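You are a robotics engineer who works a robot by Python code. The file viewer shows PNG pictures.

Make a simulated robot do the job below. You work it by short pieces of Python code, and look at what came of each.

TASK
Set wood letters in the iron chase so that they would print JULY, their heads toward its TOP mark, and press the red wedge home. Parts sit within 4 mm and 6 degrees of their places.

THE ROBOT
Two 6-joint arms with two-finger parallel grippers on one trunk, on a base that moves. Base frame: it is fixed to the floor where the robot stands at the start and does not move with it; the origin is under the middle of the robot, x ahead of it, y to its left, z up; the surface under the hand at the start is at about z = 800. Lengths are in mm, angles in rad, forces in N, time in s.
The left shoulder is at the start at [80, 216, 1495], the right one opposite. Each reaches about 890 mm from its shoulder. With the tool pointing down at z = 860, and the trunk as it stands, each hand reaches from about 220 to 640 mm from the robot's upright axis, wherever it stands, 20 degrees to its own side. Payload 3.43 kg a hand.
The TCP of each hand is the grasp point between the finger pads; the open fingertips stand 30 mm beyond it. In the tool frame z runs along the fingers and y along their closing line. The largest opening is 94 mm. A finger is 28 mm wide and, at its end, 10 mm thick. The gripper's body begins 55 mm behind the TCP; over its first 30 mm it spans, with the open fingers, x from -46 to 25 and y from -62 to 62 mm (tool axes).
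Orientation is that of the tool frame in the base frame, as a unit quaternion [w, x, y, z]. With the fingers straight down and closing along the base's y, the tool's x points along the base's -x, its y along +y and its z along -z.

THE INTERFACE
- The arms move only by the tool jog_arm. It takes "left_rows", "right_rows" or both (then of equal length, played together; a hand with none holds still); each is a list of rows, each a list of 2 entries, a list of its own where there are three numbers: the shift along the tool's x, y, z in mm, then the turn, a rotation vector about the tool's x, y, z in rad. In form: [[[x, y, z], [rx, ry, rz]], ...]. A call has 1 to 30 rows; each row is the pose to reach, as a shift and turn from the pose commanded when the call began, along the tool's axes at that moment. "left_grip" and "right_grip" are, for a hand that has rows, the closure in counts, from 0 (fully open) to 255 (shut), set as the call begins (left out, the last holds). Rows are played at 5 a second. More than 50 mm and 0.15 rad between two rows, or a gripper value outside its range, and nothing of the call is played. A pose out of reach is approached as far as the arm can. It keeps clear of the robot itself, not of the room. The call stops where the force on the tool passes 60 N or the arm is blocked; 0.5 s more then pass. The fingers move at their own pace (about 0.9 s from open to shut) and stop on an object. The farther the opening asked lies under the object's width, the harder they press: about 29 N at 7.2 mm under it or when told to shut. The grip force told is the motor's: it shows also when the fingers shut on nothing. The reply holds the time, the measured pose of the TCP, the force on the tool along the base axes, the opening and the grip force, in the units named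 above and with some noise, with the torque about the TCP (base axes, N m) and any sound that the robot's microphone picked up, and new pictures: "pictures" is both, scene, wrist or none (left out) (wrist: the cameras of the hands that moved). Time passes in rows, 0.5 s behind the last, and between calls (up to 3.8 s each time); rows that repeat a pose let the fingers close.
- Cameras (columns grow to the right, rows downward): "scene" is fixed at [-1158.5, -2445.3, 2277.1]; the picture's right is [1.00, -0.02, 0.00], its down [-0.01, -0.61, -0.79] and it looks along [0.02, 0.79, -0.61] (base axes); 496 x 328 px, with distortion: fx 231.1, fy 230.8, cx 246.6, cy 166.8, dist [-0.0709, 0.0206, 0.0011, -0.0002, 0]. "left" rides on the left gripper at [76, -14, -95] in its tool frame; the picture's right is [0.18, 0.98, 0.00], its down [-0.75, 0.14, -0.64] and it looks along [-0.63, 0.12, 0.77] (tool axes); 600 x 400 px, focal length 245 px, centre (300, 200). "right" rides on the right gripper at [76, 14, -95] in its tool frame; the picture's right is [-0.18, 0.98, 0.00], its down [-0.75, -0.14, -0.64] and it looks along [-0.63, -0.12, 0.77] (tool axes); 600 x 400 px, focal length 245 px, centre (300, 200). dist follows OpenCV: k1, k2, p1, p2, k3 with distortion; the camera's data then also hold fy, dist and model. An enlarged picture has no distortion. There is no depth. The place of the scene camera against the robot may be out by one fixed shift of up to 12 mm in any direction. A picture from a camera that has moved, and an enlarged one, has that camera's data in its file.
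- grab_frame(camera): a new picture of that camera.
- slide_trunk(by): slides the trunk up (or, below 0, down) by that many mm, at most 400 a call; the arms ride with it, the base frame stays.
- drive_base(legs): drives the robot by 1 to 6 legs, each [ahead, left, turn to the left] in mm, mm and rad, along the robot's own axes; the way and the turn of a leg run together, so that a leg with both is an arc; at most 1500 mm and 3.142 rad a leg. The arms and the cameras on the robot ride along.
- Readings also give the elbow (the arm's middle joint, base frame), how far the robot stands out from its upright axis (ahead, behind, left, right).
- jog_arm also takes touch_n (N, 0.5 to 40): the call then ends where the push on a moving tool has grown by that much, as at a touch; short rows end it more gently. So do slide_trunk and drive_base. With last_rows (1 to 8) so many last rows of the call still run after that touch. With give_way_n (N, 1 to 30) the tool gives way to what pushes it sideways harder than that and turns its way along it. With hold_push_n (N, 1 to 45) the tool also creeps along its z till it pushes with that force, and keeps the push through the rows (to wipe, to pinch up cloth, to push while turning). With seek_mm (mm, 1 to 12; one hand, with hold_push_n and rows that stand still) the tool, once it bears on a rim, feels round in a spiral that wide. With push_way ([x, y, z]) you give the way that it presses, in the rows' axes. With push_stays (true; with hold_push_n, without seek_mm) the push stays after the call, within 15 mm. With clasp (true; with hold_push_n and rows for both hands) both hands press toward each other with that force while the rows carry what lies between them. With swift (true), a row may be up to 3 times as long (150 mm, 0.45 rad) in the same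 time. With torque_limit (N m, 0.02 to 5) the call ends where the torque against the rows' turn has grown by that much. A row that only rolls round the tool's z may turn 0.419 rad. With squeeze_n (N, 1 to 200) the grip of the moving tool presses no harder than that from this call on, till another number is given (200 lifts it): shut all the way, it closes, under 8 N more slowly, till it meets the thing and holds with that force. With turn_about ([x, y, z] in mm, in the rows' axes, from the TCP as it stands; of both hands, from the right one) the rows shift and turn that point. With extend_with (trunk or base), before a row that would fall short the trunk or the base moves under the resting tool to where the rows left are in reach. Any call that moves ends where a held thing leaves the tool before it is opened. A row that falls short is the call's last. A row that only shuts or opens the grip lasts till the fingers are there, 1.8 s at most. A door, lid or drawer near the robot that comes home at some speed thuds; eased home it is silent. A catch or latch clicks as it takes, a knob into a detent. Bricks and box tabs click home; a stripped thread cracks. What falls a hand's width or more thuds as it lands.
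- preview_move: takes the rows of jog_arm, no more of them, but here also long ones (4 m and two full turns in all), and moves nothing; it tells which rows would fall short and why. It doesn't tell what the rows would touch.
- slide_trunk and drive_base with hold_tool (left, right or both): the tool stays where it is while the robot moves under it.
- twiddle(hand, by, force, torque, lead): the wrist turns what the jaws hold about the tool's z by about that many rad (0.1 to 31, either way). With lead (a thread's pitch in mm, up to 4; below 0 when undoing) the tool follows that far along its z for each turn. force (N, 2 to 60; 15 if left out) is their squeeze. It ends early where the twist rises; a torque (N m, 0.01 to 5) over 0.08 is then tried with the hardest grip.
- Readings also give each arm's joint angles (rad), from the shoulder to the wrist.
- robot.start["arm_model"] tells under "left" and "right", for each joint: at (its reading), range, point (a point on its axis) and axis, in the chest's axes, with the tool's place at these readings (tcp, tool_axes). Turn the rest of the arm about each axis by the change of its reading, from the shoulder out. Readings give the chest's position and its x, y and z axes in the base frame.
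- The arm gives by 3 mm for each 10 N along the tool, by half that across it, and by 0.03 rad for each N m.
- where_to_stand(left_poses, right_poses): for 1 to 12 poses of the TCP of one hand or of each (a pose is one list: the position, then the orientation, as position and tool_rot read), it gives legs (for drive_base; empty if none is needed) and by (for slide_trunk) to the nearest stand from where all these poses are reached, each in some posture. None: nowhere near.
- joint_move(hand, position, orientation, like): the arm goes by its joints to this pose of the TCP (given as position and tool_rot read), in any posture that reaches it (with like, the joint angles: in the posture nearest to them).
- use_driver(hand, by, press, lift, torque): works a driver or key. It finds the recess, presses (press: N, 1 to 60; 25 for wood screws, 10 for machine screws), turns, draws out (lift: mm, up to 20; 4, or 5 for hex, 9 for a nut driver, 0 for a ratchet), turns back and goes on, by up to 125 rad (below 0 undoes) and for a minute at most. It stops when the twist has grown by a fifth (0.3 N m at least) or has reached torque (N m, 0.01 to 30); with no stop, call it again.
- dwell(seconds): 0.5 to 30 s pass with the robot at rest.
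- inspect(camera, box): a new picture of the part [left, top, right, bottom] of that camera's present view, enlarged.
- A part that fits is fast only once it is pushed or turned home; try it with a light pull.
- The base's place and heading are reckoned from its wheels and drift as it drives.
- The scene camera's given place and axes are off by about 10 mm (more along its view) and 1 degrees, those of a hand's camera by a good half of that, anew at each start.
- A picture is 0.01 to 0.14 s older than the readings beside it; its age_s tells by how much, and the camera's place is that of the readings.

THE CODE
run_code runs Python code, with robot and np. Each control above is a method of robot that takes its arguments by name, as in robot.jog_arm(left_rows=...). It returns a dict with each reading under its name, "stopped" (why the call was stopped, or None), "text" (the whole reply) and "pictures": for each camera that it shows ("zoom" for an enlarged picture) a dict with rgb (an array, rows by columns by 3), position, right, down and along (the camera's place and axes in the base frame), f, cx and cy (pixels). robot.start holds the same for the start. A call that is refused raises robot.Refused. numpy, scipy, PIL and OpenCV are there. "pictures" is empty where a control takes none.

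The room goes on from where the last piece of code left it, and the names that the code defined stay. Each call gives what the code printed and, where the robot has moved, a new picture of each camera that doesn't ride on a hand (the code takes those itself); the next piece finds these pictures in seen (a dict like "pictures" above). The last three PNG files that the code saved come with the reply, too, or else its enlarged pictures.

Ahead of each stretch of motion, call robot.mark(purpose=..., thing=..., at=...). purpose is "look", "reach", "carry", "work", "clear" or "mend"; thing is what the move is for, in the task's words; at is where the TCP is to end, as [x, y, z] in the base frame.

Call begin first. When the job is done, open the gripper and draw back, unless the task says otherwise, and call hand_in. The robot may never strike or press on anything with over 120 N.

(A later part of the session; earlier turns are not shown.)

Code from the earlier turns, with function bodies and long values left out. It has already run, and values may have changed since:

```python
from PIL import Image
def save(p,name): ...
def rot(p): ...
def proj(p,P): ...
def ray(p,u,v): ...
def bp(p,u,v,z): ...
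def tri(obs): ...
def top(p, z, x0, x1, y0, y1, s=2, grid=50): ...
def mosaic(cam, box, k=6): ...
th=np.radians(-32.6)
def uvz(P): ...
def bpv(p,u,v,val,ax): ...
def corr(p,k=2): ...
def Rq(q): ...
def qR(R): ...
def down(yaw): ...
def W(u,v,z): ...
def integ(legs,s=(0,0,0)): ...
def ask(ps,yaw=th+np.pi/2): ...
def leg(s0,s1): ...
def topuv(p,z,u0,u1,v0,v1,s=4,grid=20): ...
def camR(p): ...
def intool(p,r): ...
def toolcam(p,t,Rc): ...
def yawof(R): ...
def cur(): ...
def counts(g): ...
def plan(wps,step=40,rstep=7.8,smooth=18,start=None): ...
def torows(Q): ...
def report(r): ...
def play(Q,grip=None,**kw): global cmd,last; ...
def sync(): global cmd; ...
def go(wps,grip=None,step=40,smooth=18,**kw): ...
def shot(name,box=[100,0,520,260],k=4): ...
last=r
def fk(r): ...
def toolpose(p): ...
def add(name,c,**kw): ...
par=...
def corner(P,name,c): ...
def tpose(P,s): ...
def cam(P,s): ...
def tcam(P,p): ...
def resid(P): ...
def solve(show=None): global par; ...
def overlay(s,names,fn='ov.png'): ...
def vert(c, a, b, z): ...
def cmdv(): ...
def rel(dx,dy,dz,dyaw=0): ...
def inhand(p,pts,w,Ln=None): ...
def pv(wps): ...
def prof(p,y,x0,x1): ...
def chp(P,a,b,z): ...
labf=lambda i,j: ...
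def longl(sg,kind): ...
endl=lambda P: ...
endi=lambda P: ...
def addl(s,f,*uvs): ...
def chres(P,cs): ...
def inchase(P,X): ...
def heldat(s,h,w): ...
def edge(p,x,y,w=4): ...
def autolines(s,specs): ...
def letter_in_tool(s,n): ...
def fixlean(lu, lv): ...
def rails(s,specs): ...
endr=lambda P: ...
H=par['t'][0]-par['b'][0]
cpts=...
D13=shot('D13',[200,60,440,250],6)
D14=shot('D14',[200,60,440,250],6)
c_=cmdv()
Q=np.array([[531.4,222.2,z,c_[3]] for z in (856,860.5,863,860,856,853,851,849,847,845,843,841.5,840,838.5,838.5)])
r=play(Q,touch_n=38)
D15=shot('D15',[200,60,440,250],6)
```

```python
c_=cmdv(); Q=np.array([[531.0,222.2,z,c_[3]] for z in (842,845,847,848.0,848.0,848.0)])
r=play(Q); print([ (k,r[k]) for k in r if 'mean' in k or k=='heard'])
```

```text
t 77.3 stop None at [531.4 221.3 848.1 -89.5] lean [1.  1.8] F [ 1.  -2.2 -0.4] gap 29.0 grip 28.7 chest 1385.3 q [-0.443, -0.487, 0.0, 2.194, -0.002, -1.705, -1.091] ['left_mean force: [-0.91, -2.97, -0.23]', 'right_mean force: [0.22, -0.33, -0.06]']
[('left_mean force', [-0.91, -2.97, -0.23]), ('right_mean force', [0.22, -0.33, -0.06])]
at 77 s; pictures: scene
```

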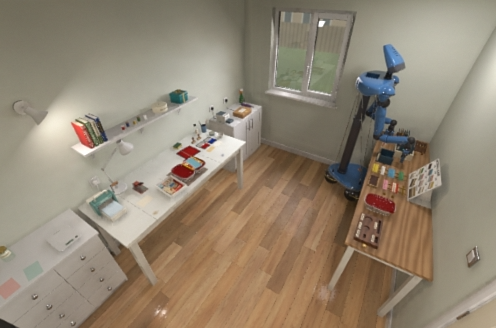

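```python
c_=cmdv(); Q=np.array([[531.1,221.8,z,c_[3]] for z in (848.8,848.8,848.8)])
r=play(Q); print([ (k,r[k]) for k in r if 'mean' in k or k=='heard'])
D16=shot('D16',[200,60,440,250],6); print(uvz(toolpose(D16)[0]))
```

```text
t 78.0 stop None at [531.4 221.3 848.1 -89.5] lean [1.  1.8] F [ 0.6 -2.8 -3.2] gap 29.0 grip 29.2 chest 1385.3 q [-0.443, -0.487, 0.0, 2.194, -0.002, -1.705, -1.091] ['left_mean force: [-0.94, -2.61, -2.98]', 'right_mean force: [-0.49, 0.18, -0.17]']
[('left_mean force', [-0.94, -2.61, -2.98]), ('right_mean force', [-0.49, 0.18, -0.17])]
D16 [ 75.83 -14.21 -93.08] [-0.0015 -0.0001  0.0001]
[531.6 220.7 847.5]
at 78 s; pictures: scene, D16.png
```

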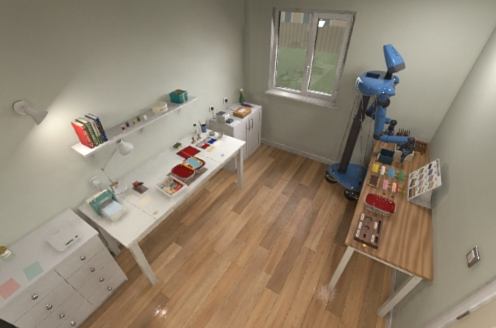

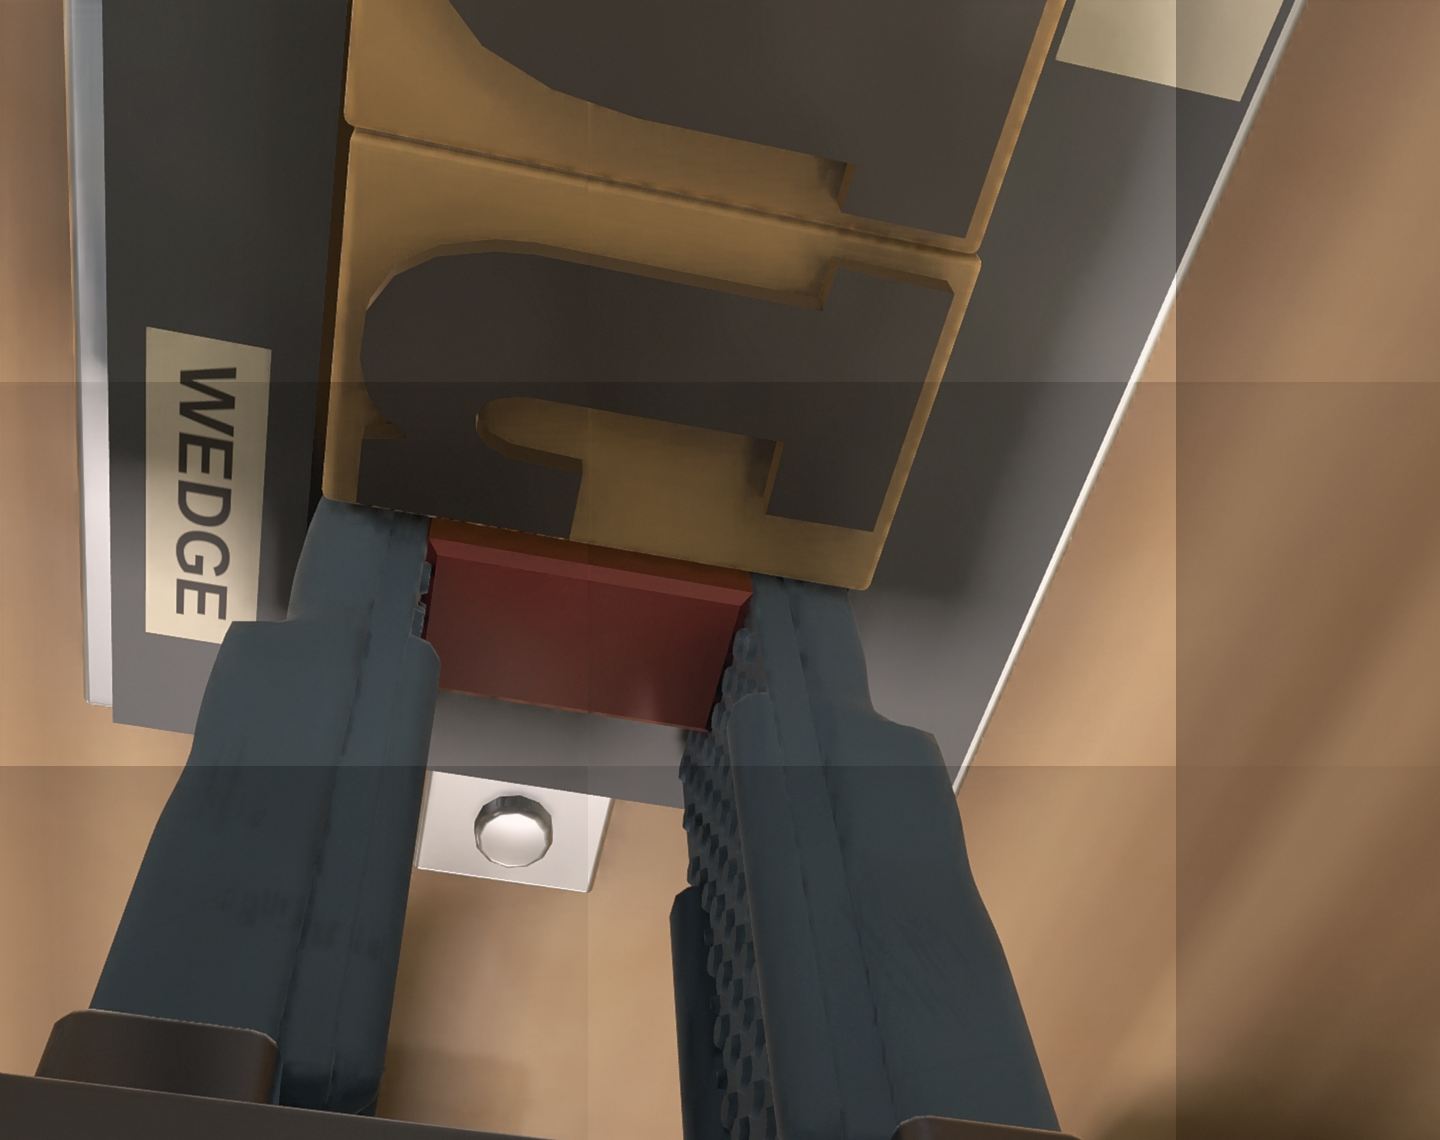

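```python
robot.mark(purpose='clear',thing='red wedge',at=list(W(531,255,932)))
c_=cmdv(); r=play(np.array([[531.1,221.0,848.3,c_[3]]]*2),grip=counts(48))
if last['left_finger_gap']>36:
    Q=plan([(531,220.5,880,c_[3]),(531,255,932,-90)],step=30)
    t=robot.preview_move(left_rows=torows(Q))['text']; print(len(Q),t)
    if 'every' in t: play(Q,grip=0)
E1=shot('E1',[180,0,480,200],5); ce=cam(par,'E1')
Image.fromarray(topuv(ce,par['zb'][0]+H,470,595,185,425,s=5,grid=0)).save('t1.png')
zs=robot.inspect(camera='scene',box=[360,115,440,170])['pictures']['zoom']; Image.fromarray(zs['rgb']).resize((992,656),Image.LANCZOS).save('z3.png')
```

```text
t 79.4 stop None at [531.4 219.1 847.8 -89.5] lean [-0.8  2.7] F [ 0.9 -1.2  0.1] gap 47.9 grip 0.0 chest 1385.4 q [-0.452, -0.483, 0.0, 2.192, -0.002, -1.709, -1.082] ['heard: pop']
5 every row is in reach
t 80.9 stop None at [532.2 253.4 933.5 -89.8] lean [ 3.5 -1.9] F [-0.5  0.5  0.1] gap 93.8 grip 0.0 chest 1385.4 q [-0.271, -0.483, 0.0, 2.459, 0.003, -1.974, -1.267] ['heard: snap']
E1 [ 76.37 -14.32 -92.5 ] [-0.0018 -0.002  -0.0012]
at 81 s; pictures: scene, E1.png, t1.png, z3.png
```

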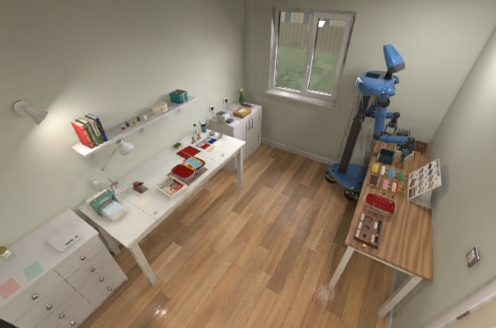

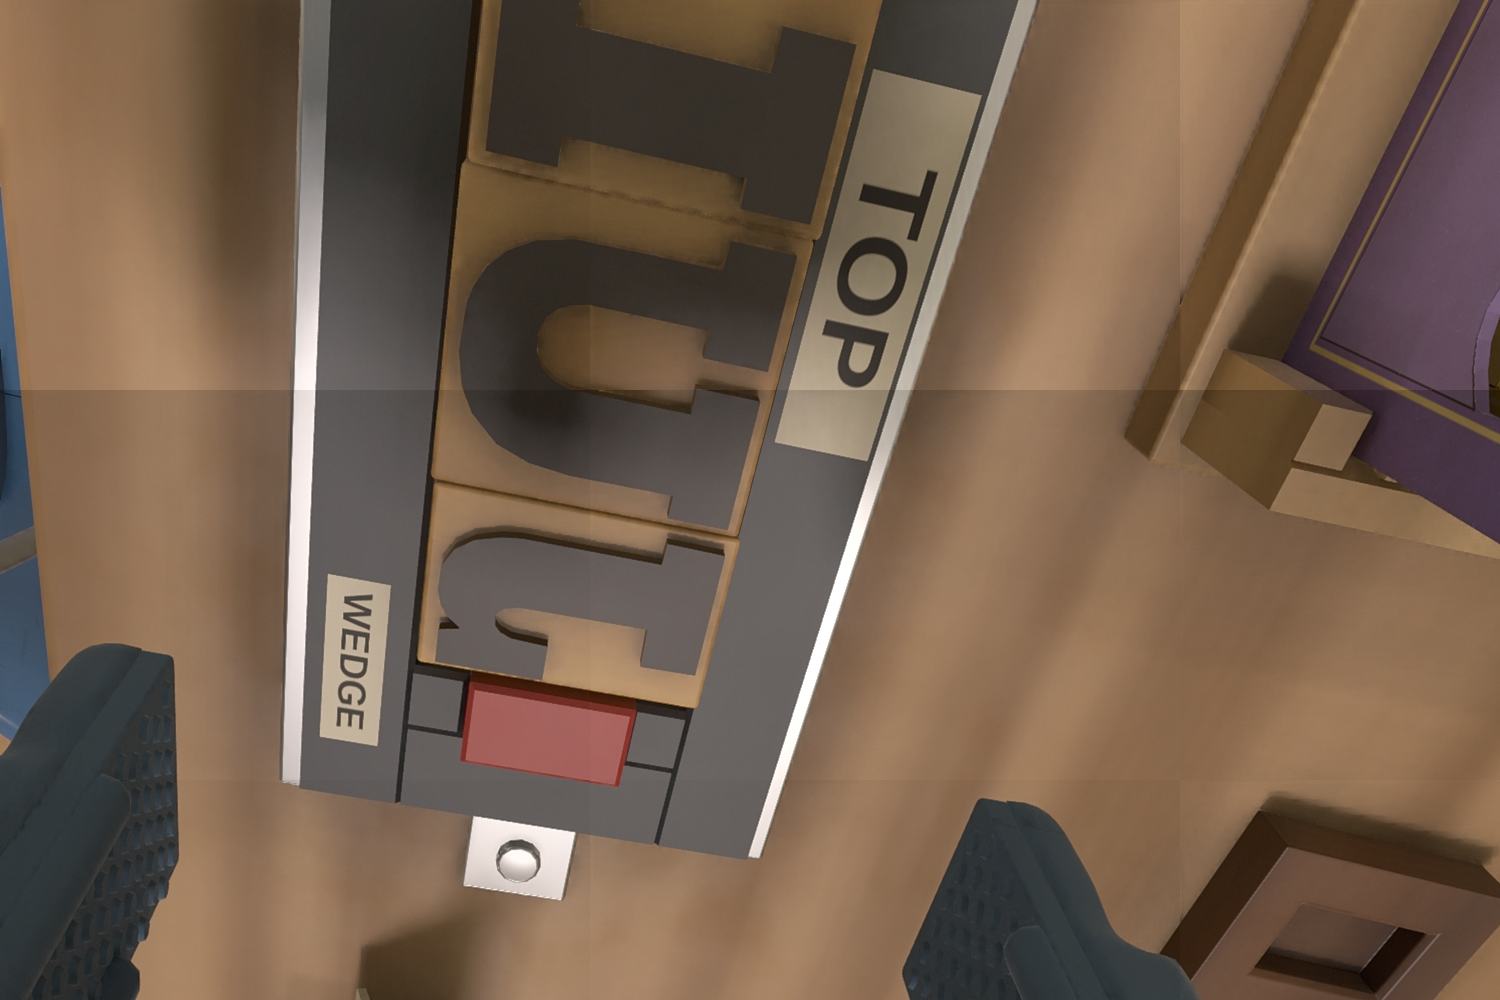

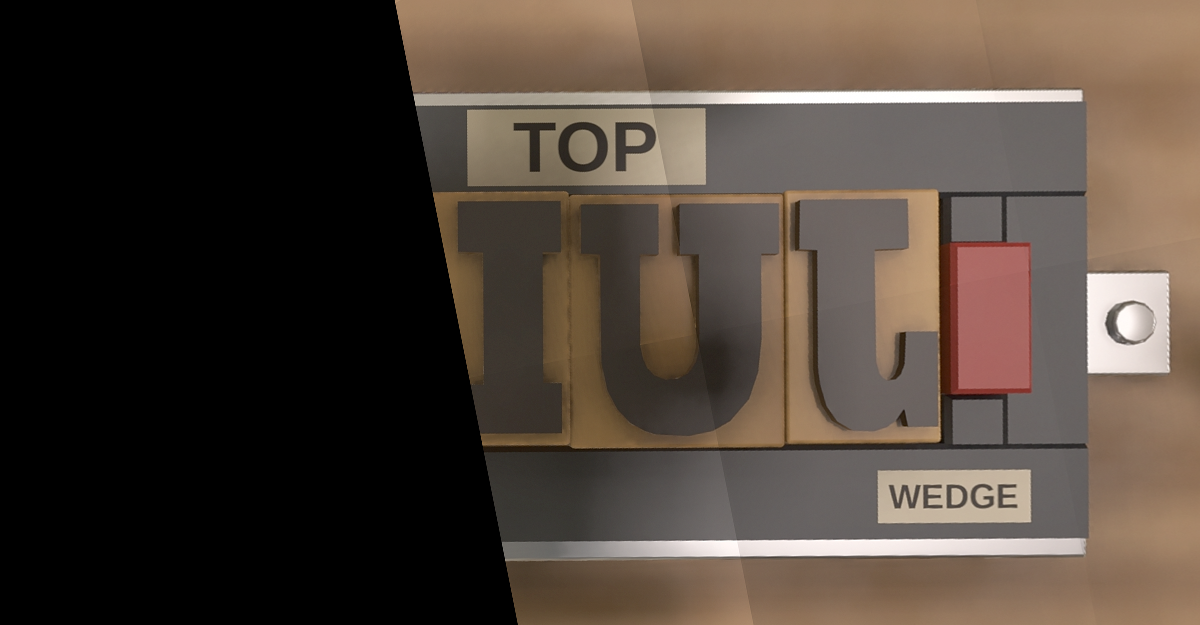

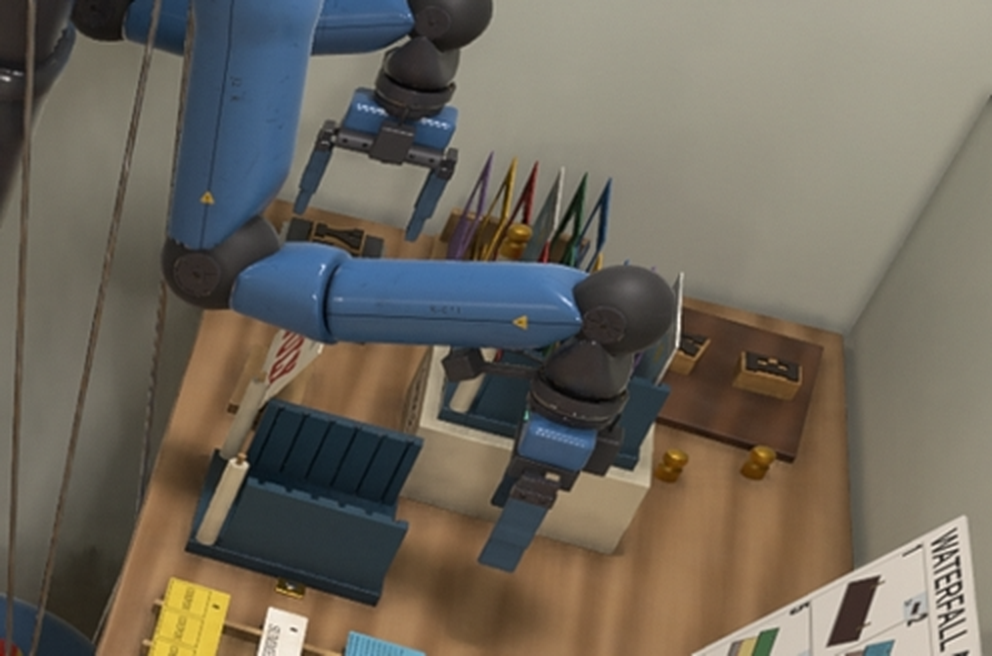

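```python
for s in ('E1','D16'): par['p'+s]=np.zeros(6)
par['wl']=[-43,-31,-86,-55]
wl=lambda i,j:(lambda P:(P['wl'][i],P['wl'][j],P['zt'][0]+0.2))
oc=lambda a,b:(lambda P:(a*P['wo'][0]/2,b*P['lo'][0]/2,P['zt'][0]))
cpts+=[('E1',labf(0,3),(873,69)),('E1',labf(1,3),(982,95)),('E1',labf(0,2),(775,443)),('E1',labf(1,2),(867,461)),('E1',oc(1,-1),(749,858)),('E1',oc(-1,-1),(299,788)),
 ('E1',wl(0,3),(328,574)),('E1',wl(1,3),(391,585)),('E1',wl(0,2),(320,737)),('E1',wl(1,2),(377,746)),
 ('D16',labf(0,2),(1056,60)),('D16',labf(1,2),(1240,102)),('D16',oc(-1,-1),(113,722)),('D16',wl(0,3),(146,326)),('D16',wl(1,3),(272,350)),('D16',wl(0,2),(146,631)),
 ('D11',wl(0,3),(231,225)),('D11',wl(1,3),(335,244)),('D11',wl(0,2),(224,497))]
solve(['pE1','pD16','wl'])
ce=cam(par,'E1'); c16=cam(par,'D16')
for a,b in [((427,537),(469,683)),((753,593),(636,710)),((709,731),(619,787))]:
    X,rr=tri([(c16,*a),(ce,*b)]); print(inchase(par,X).round(1),rr)
for nm,c,pts in (('held home',c16,[(427,537),(753,593),(709,731)]),('now',ce,[(469,683),(636,710),(619,787),(461,761)])):
    print(nm,[inchase(par,bp(c,*q,827.5)).round(1)[:2] for q in pts])
z=robot.inspect(camera='left',box=[255,120,330,170])['pictures']['zoom']; Image.fromarray(z['rgb']).resize((1200,800),Image.LANCZOS).save('z1.png')
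print(last['heard'])
```

```text
rms 0.9399791962013343 10.38756270819853
pE1 [ 0.16 -0.45  0.19 -0.32 -0.33 -0.81] [0.22 0.22 0.27 0.99 0.97 0.84]
pD16 [ 0.4  -0.04  0.78  0.02 -0.06 -0.04] [0.22 0.2  0.25 0.99 0.96 0.79]
wl [-42.28 -31.28 -92.42 -60.5 ] [0.15 0.13 0.29 0.2 ]
[-15.4 -75.8  11.5] [array([-0.6, -0.1]), array([0.3, 0.1])]
[ 14.7 -70.3  22. ] [array([-0.9,  1.1]), array([ 0.4, -0.5])]
[ 15.2 -88.   18.8] [array([-0.3,  0.2]), array([ 0.1, -0.1])]
held home [array([-15.2, -71.7]), array([ 15.5, -71.7]), array([ 15.2, -87.9])]
now [array([-15.4, -72.2]), array([ 15.1, -71.8]), array([ 15.2, -87.9]), array([-15. , -87.9])]
snap
at 81 s; pictures: z1.png
```

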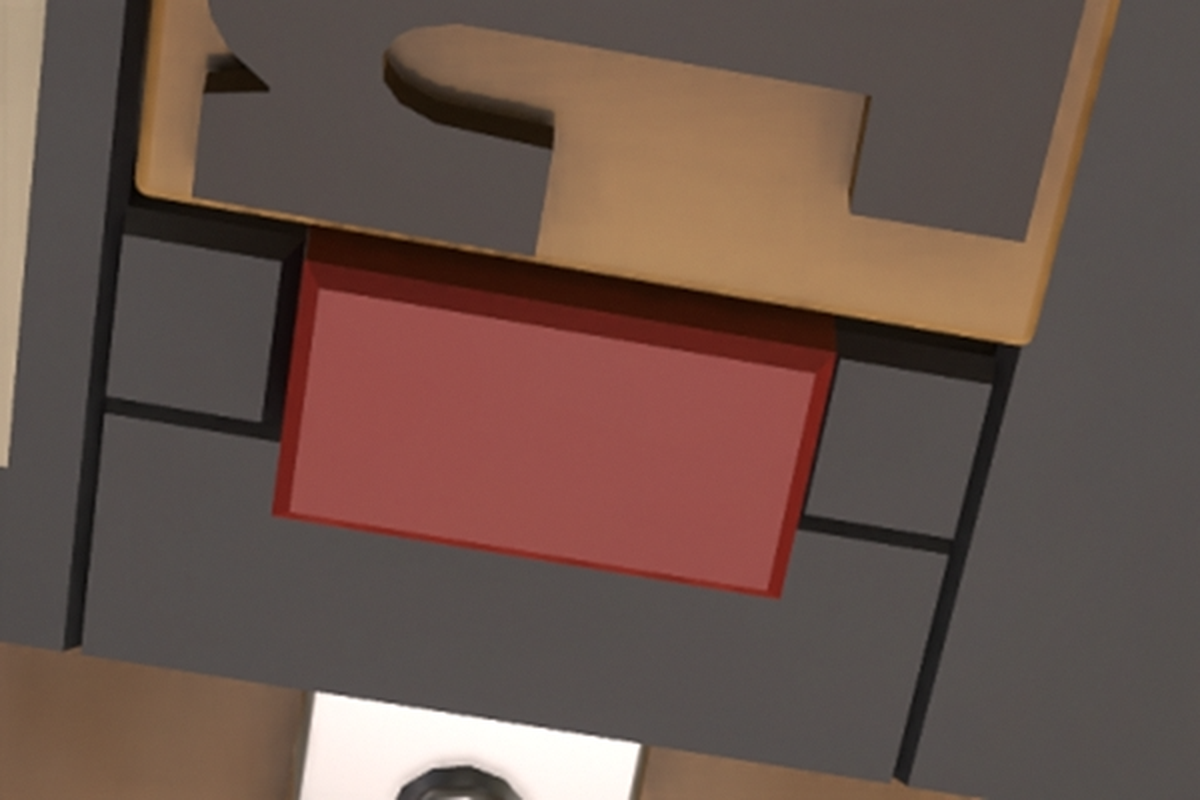

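```python
robot.mark(purpose='mend',thing='red wedge',at=list(W(531.8,220,850.5)))
Q=plan([(531.5,221,885,-89.6),(531.5,220.6,868,-89.6)],step=30); play(Q,grip=counts(40))
r=play(np.array([[531.5,220.6,z,-89.6] for z in (863,858,854,851.5,850.5)]),touch_n=6)
D17=shot('D17',[200,60,440,250],6); print(uvz(toolpose(D17)[0]))
```

```text
t 82.4 stop None at [531.9 217.7 866.6 -89.8] lean [ 4.5 -0.2] F [1.1 0.3 0.5] gap 40.1 grip 0.1 chest 1385.4 q [-0.456, -0.48, 0.0, 2.248, 0.0, -1.768, -1.082] []
t 83.7 stop None at [530.4 218.2 850.4 -89.8] lean [ 4.5 -0.2] F [ 1.   0.1 -0.4] gap 40.1 grip 0.2 chest 1384.2 q [-0.452, -0.483, 0.0, 2.203, 0.0, -1.717, -1.086] []
D17 [ 76.9  -12.33 -94.57] [-0.0004 -0.004  -0.0033]
[531.9 218.7 851.2]
at 84 s; pictures: scene, D17.png
```

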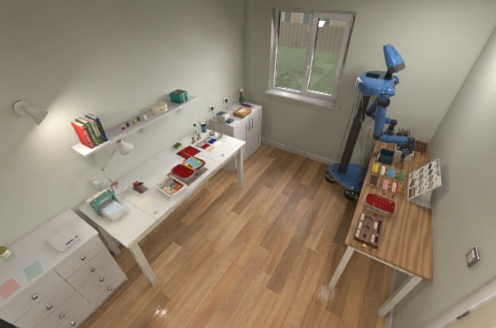

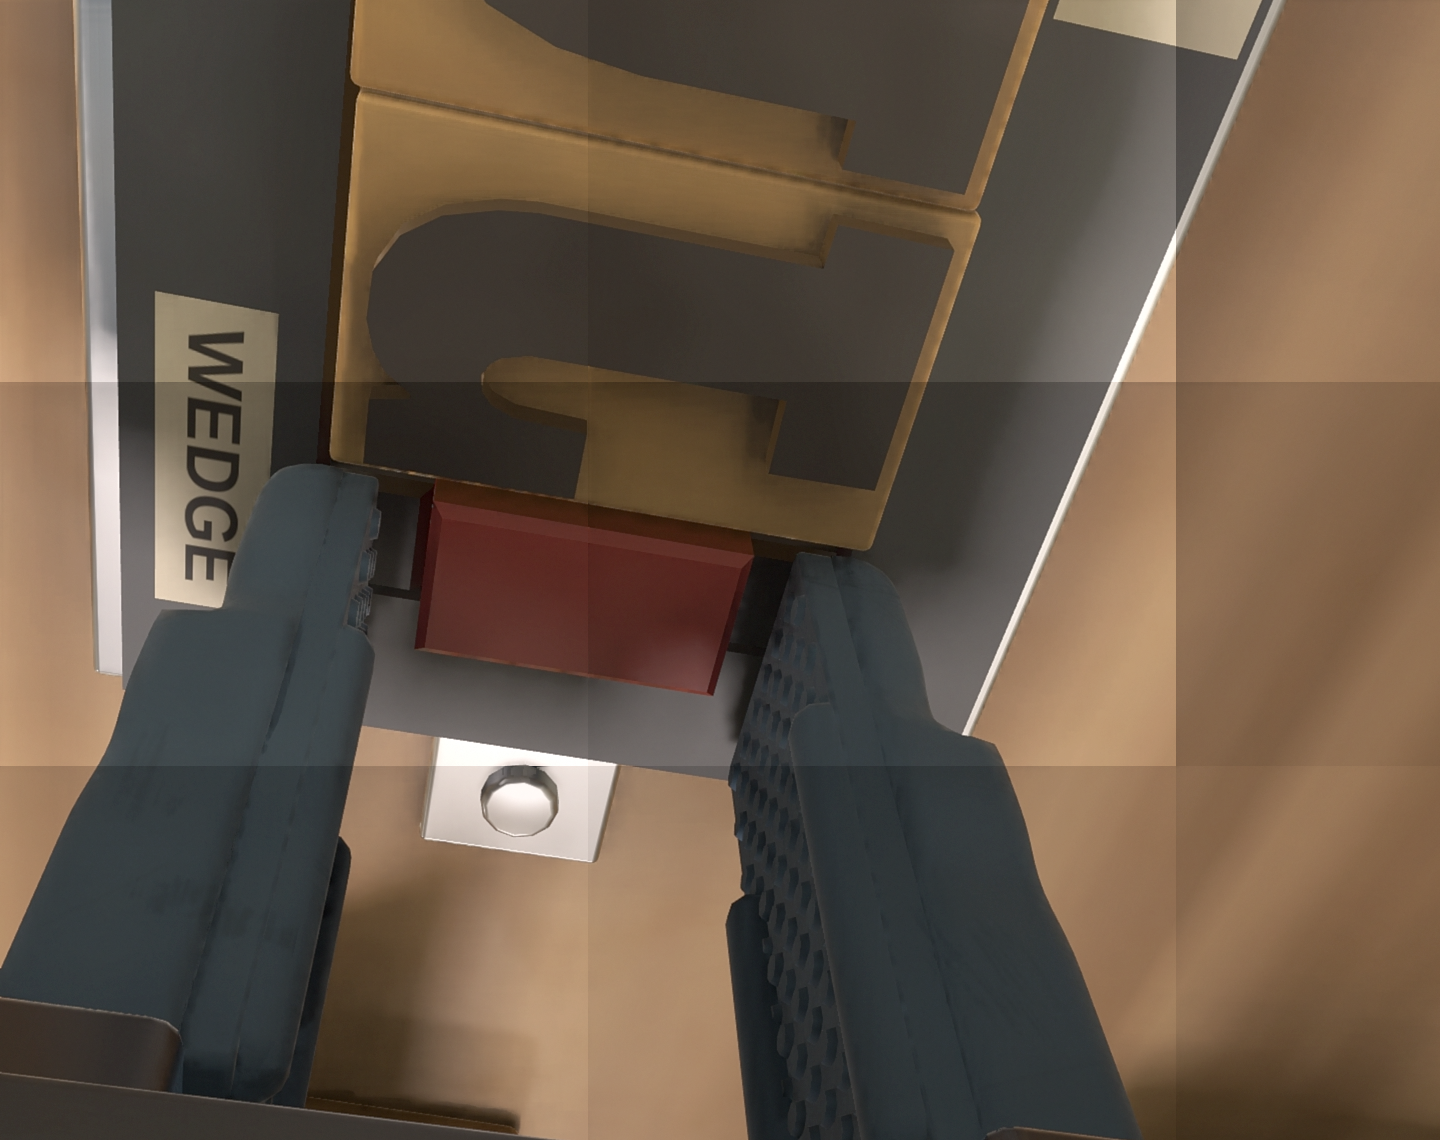

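```python
robot.mark(purpose='work',thing='red wedge',at=list(W(531.5,219,850.5)))
c_=cmdv(); r=play([c_],grip=255,squeeze_n=18)
r=play([c_+[0,0,z,0] for z in (-1.5,-3,-3.5,-3.5)])
r=play([c_+[0,0,z,0] for z in (-2,-0.7,0.2,0.7,0.7,0.7)])
D18=shot('D18',[200,60,440,250],6); print(uvz(toolpose(D18)[0]),r['left_wrist_torque'])
```

```text
t 84.7 stop None at [530.4 218.2 850.2 -89.8] lean [ 1.8 -1. ] F [0.2 0.4 0. ] gap 29.2 grip 15.9 chest 1384.2 q [-0.452, -0.483, 0.0, 2.201, 0.002, -1.717, -1.086] ['left_mean force: [-0.19, 0.05, -0.03]', 'right_mean force: [-0.17, -0.13, -0.15]']
t 85.6 stop None at [530.3 218.2 850.1 -89.8] lean [ 1.8 -1. ] F [ 0.3 -1.4  8.9] gap 29.1 grip 16.0 chest 1384.2 q [-0.45, -0.483, 0.0, 2.201, 0.0, -1.716, -1.087] []
t 86.9 stop None at [530.4 218.4 850.2 -89.9] lean [-1.9 -3.5] F [-0.6 -3.7 -0.7] gap 29.1 grip 15.9 chest 1384.0 q [-0.445, -0.483, 0.0, 2.203, 0.003, -1.717, -1.093] ['left_mean force: [-3.02, -2.25, -0.17]', 'right_mean force: [0.07, -0.15, -0.36]']
D18 [ 77.06 -12.16 -94.85] [ 0.0009  0.0017 -0.0016]
[532.8 219.3 851.2] [-0.05, 0.06, -0.02]
at 87 s; pictures: scene, D18.png
```

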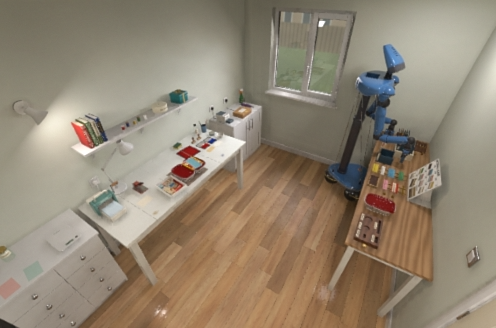

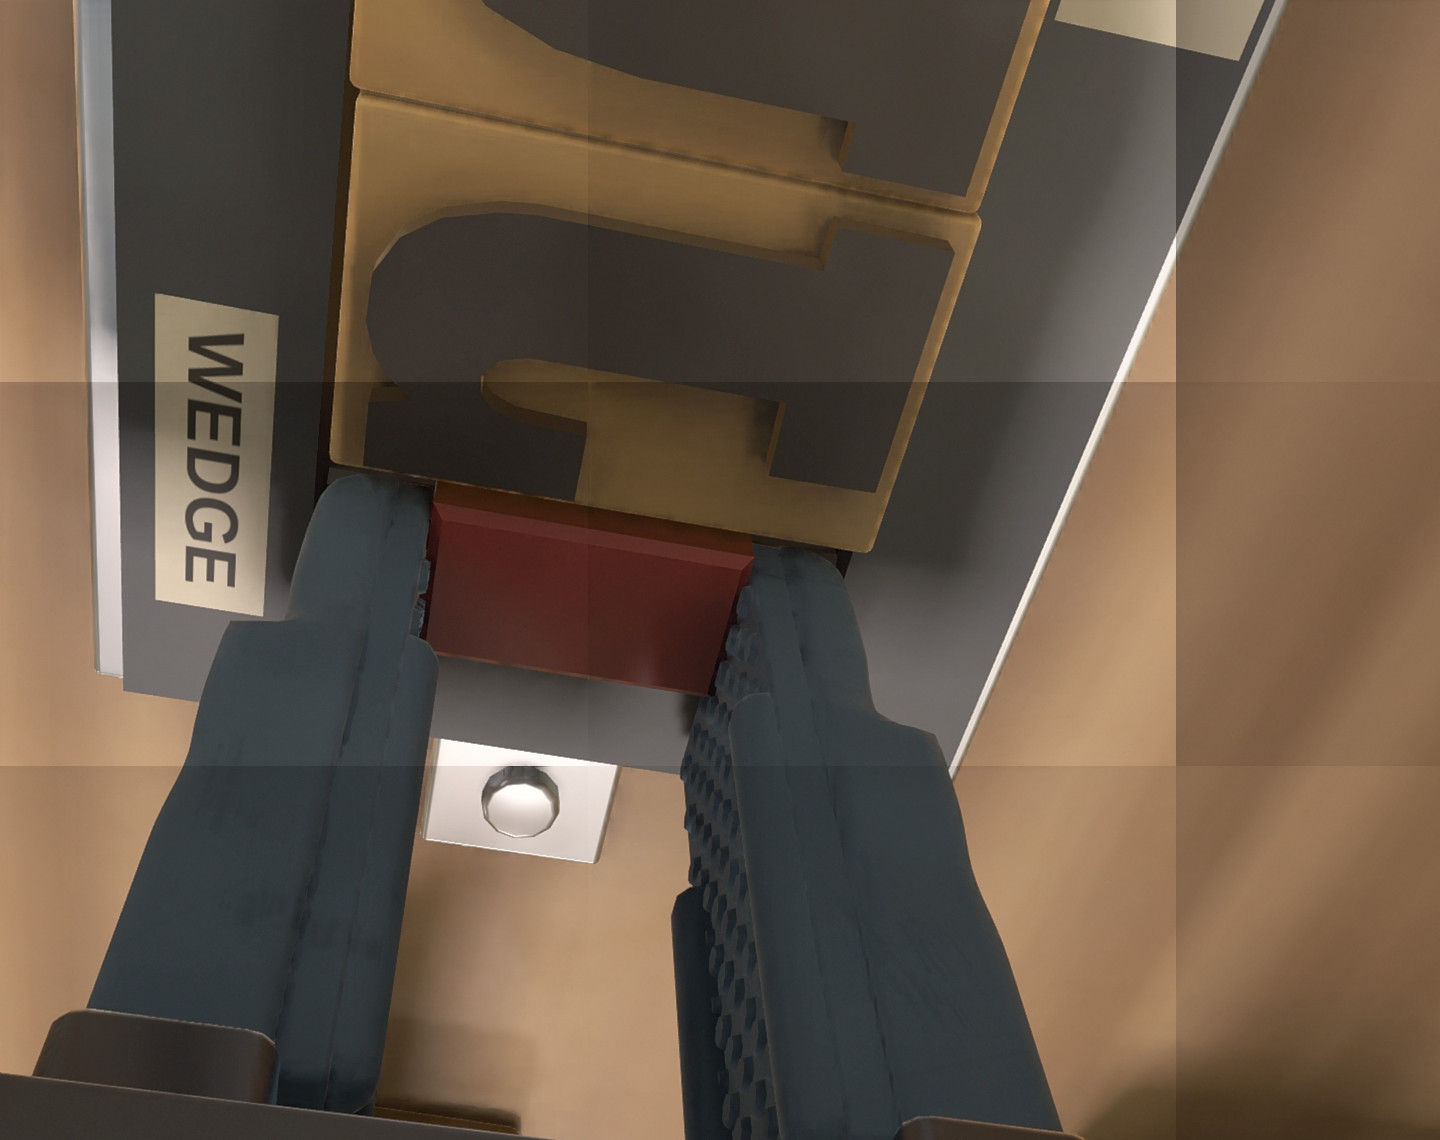

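```python
c_=cmdv(); r=play([c_+[0,0,0.7,0]]*3)
D19=shot('D19',[250,120,350,190],6); print(uvz(toolpose(D19)[0]),r['left_wrist_torque'])
```

```text
t 87.6 stop None at [530.5 218.3 850.2 -89.9] lean [-1.9 -3.5] F [-3.  -2.4 -0.6] gap 29.2 grip 15.6 chest 1384.1 q [-0.447, -0.482, 0.0, 2.201, 0.003, -1.721, -1.091] ['left_mean force: [-2.34, -1.26, 0.56]', 'right_mean force: [-0.11, 0.11, -0.04]']
D19 [ 77.18 -11.92 -94.95] [ 0.0012  0.0002 -0.0019]
[532.9 219.3 851.2] [-0.03, 0.06, -0.05]
at 88 s; pictures: scene, D19.png
```

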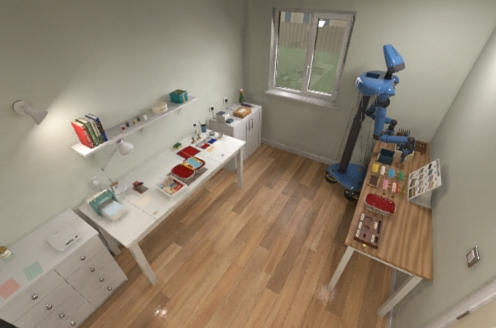

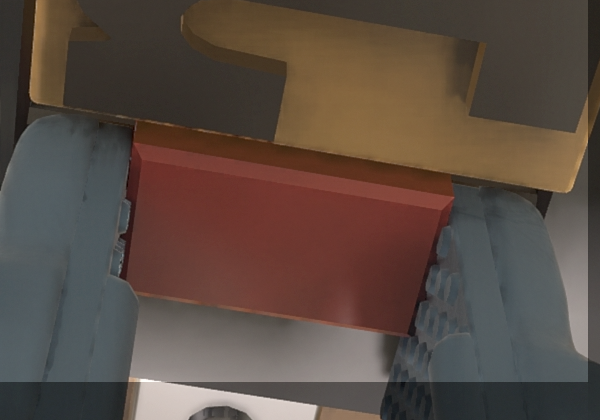

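```python
c_=cmdv(); r=play([c_+[0,0,0.7,0]]*3)
D20=shot('D20',[250,120,350,190],6); print(uvz(toolpose(D20)[0]),r['left_wrist_torque'])
```

```text
t 88.3 stop None at [530.5 218.3 850.1 -89.9] lean [-5.4 -1.6] F [-3.1 -2.1  0.3] gap 29.2 grip 16.1 chest 1384.0 q [-0.447, -0.482, 0.0, 2.201, 0.003, -1.721, -1.091] ['left_mean force: [-3.15, -0.22, 0.0]', 'right_mean force: [-0.25, -0.23, 0.22]']
D20 [ 77.28 -12.19 -94.86] [-0.0007  0.0023 -0.0001]
[532.9 219.3 851.2] [-0.04, 0.09, -0.03]
at 88 s; pictures: scene, D20.png
```

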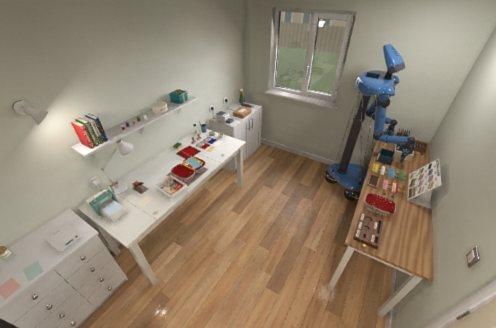

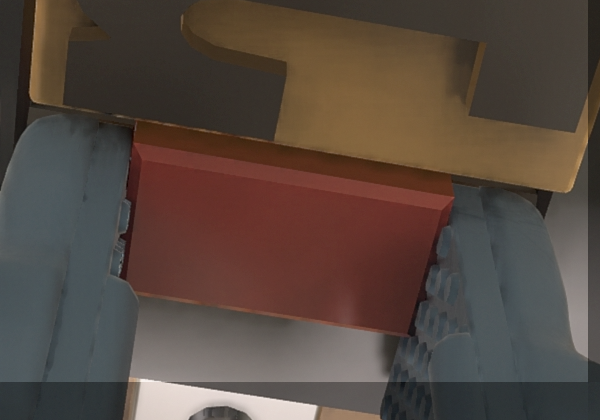

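```python
c_=cmdv(); r=play([c_+[0,0,0.3*i,0] for i in range(1,10)],touch_n=2.5)
D21=shot('D21',[250,120,350,190],6); print(uvz(toolpose(D21)[0]),r['left_wrist_torque'],r.get('heard'))
```

```text
t 89.2 stop stopped in row 2 (left hand): the force on the tool changed by as much as was asked; the commanded pose now lies on the row's line, as far along as the tool got at [530.4 218.7 852.9 -89.9] lean [1.  1.8] F [-0.7  0.3  3.2] gap 29.1 grip 16.0 chest 1384.1 q [-0.452, -0.483, 0.0, 2.204, -0.002, -1.721, -1.086] ['heard: pop']
D21 [ 76.47 -14.16 -93.28] [ 0.      0.0018 -0.003 ]
[530.8 218.9 852.4] [0.08, 0.01, 0.01] pop
at 89 s; pictures: scene, D21.png
```

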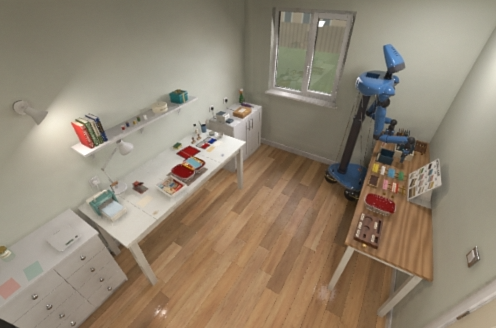

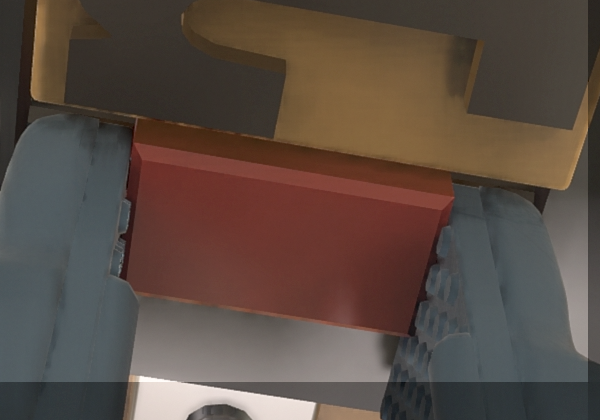

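```python
robot.mark(purpose='work',thing='red wedge',at=list(W(531.3,219,850.5)))
T,Rt=toolpose(D21); cmd=[W(531.5,220.6,852.7),down(th+np.radians(-89.6))]
Q=np.array([[531.5,220.4,z,-89.6] for z in (856,860.5,863,860,856,853,851,849,847.5,846,845,845)])
r=play(Q,grip=255,squeeze_n=200,touch_n=30)
D22=shot('D22',[200,60,440,250],6); print(uvz(toolpose(D22)[0]),r['left_wrist_torque'],r.get('heard'))
```

```text
t 91.8 stop None at [531.  218.5 851.7 -89.8] lean [4.6 4.3] F [-2.3  2.8 23. ] gap 28.9 grip 28.6 chest 1383.7 q [-0.456, -0.48, 0.0, 2.197, -0.005, -1.719, -1.082] ['heard: snap']
D22 [ 76.02 -13.62 -93.44] [ 0.0018  0.0006 -0.0023]
[531.8 218.4 851.2] [0.23, -0.06, 0.04] snap
at 92 s; pictures: scene, D22.png
```

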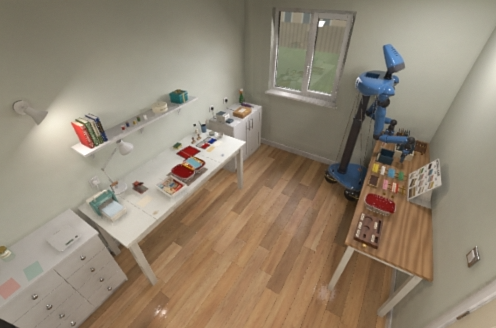

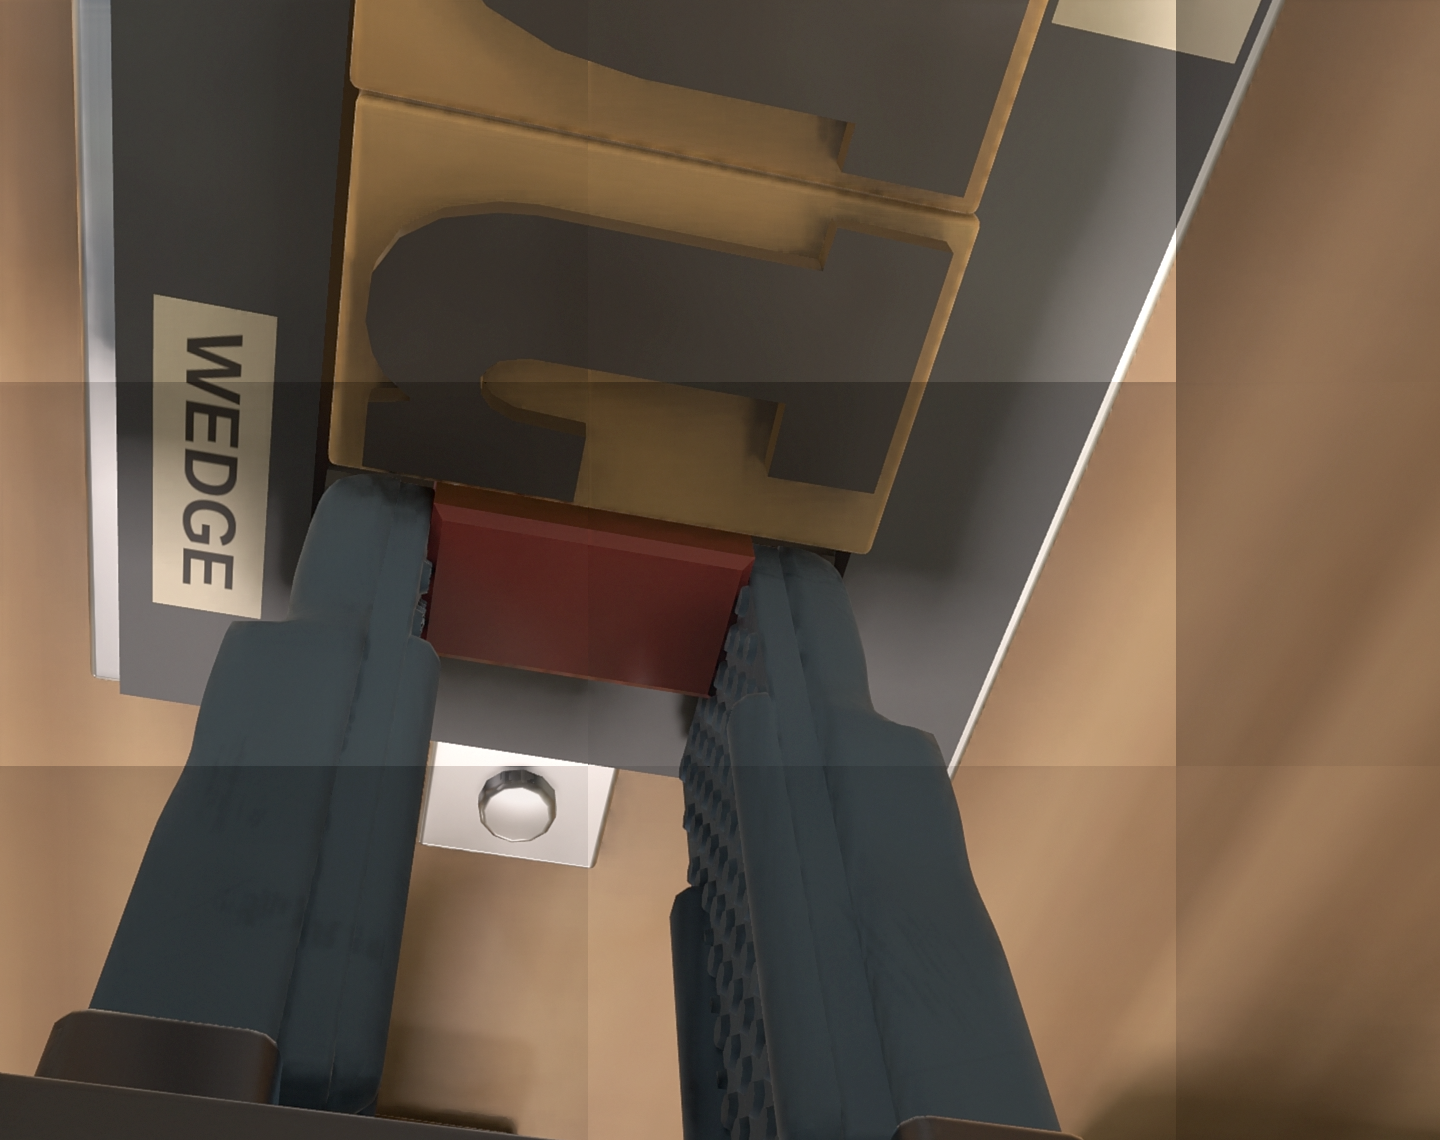

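```python
robot.mark(purpose='clear',thing='red wedge',at=list(W(531,330,930)))
c_=cmdv(); r=play([c_+[0,0,3,0],c_+[0,0,4,0]],grip=counts(46))
if last['left_finger_gap']>36 and not r.get('heard'):
    Q=plan([(531,220.4,885,-89.6),(531,330,930,-90)],step=35)
    t=robot.preview_move(left_rows=torows(Q))['text']; print(len(Q),t)
    if 'every' in t: play(Q,grip=0)
E2=shot('E2',[200,0,440,240],5); ce=cam(par,'E2')
im=topuv(ce,par['zb'][0]+H,470,595,185,425,s=5,grid=0); Image.fromarray(np.vstack([im,im[:,::-1]])).save('t1.png')
zs=robot.inspect(camera='scene',box=[350,115,450,215])['pictures']['zoom']; Image.fromarray(zs['rgb']).resize((992,656),Image.LANCZOS).save('z3.png')
```

```text
t 92.7 stop None at [531.5 219.7 848.5 -89.6] lean [-3.5  1.9] F [0.5 0.8 0.6] gap 46.1 grip 0.3 chest 1383.3 q [-0.449, -0.483, 0.0, 2.192, 0.0, -1.712, -1.089] []
6 every row is in reach
t 94.3 stop None at [532.7 327.7 927.8 -89.7] lean [-1.  -1.8] F [0.1 0.6 0.2] gap 93.8 grip 0.1 chest 1383.5 q [0.175, -0.499, 0.0, 2.454, 0.002, -1.957, -1.712] []
E2 [ 76.57 -13.04 -93.52] [-0.0017 -0.0025  0.0016]
at 94 s; pictures: scene, E2.png, t1.png, z3.png
```

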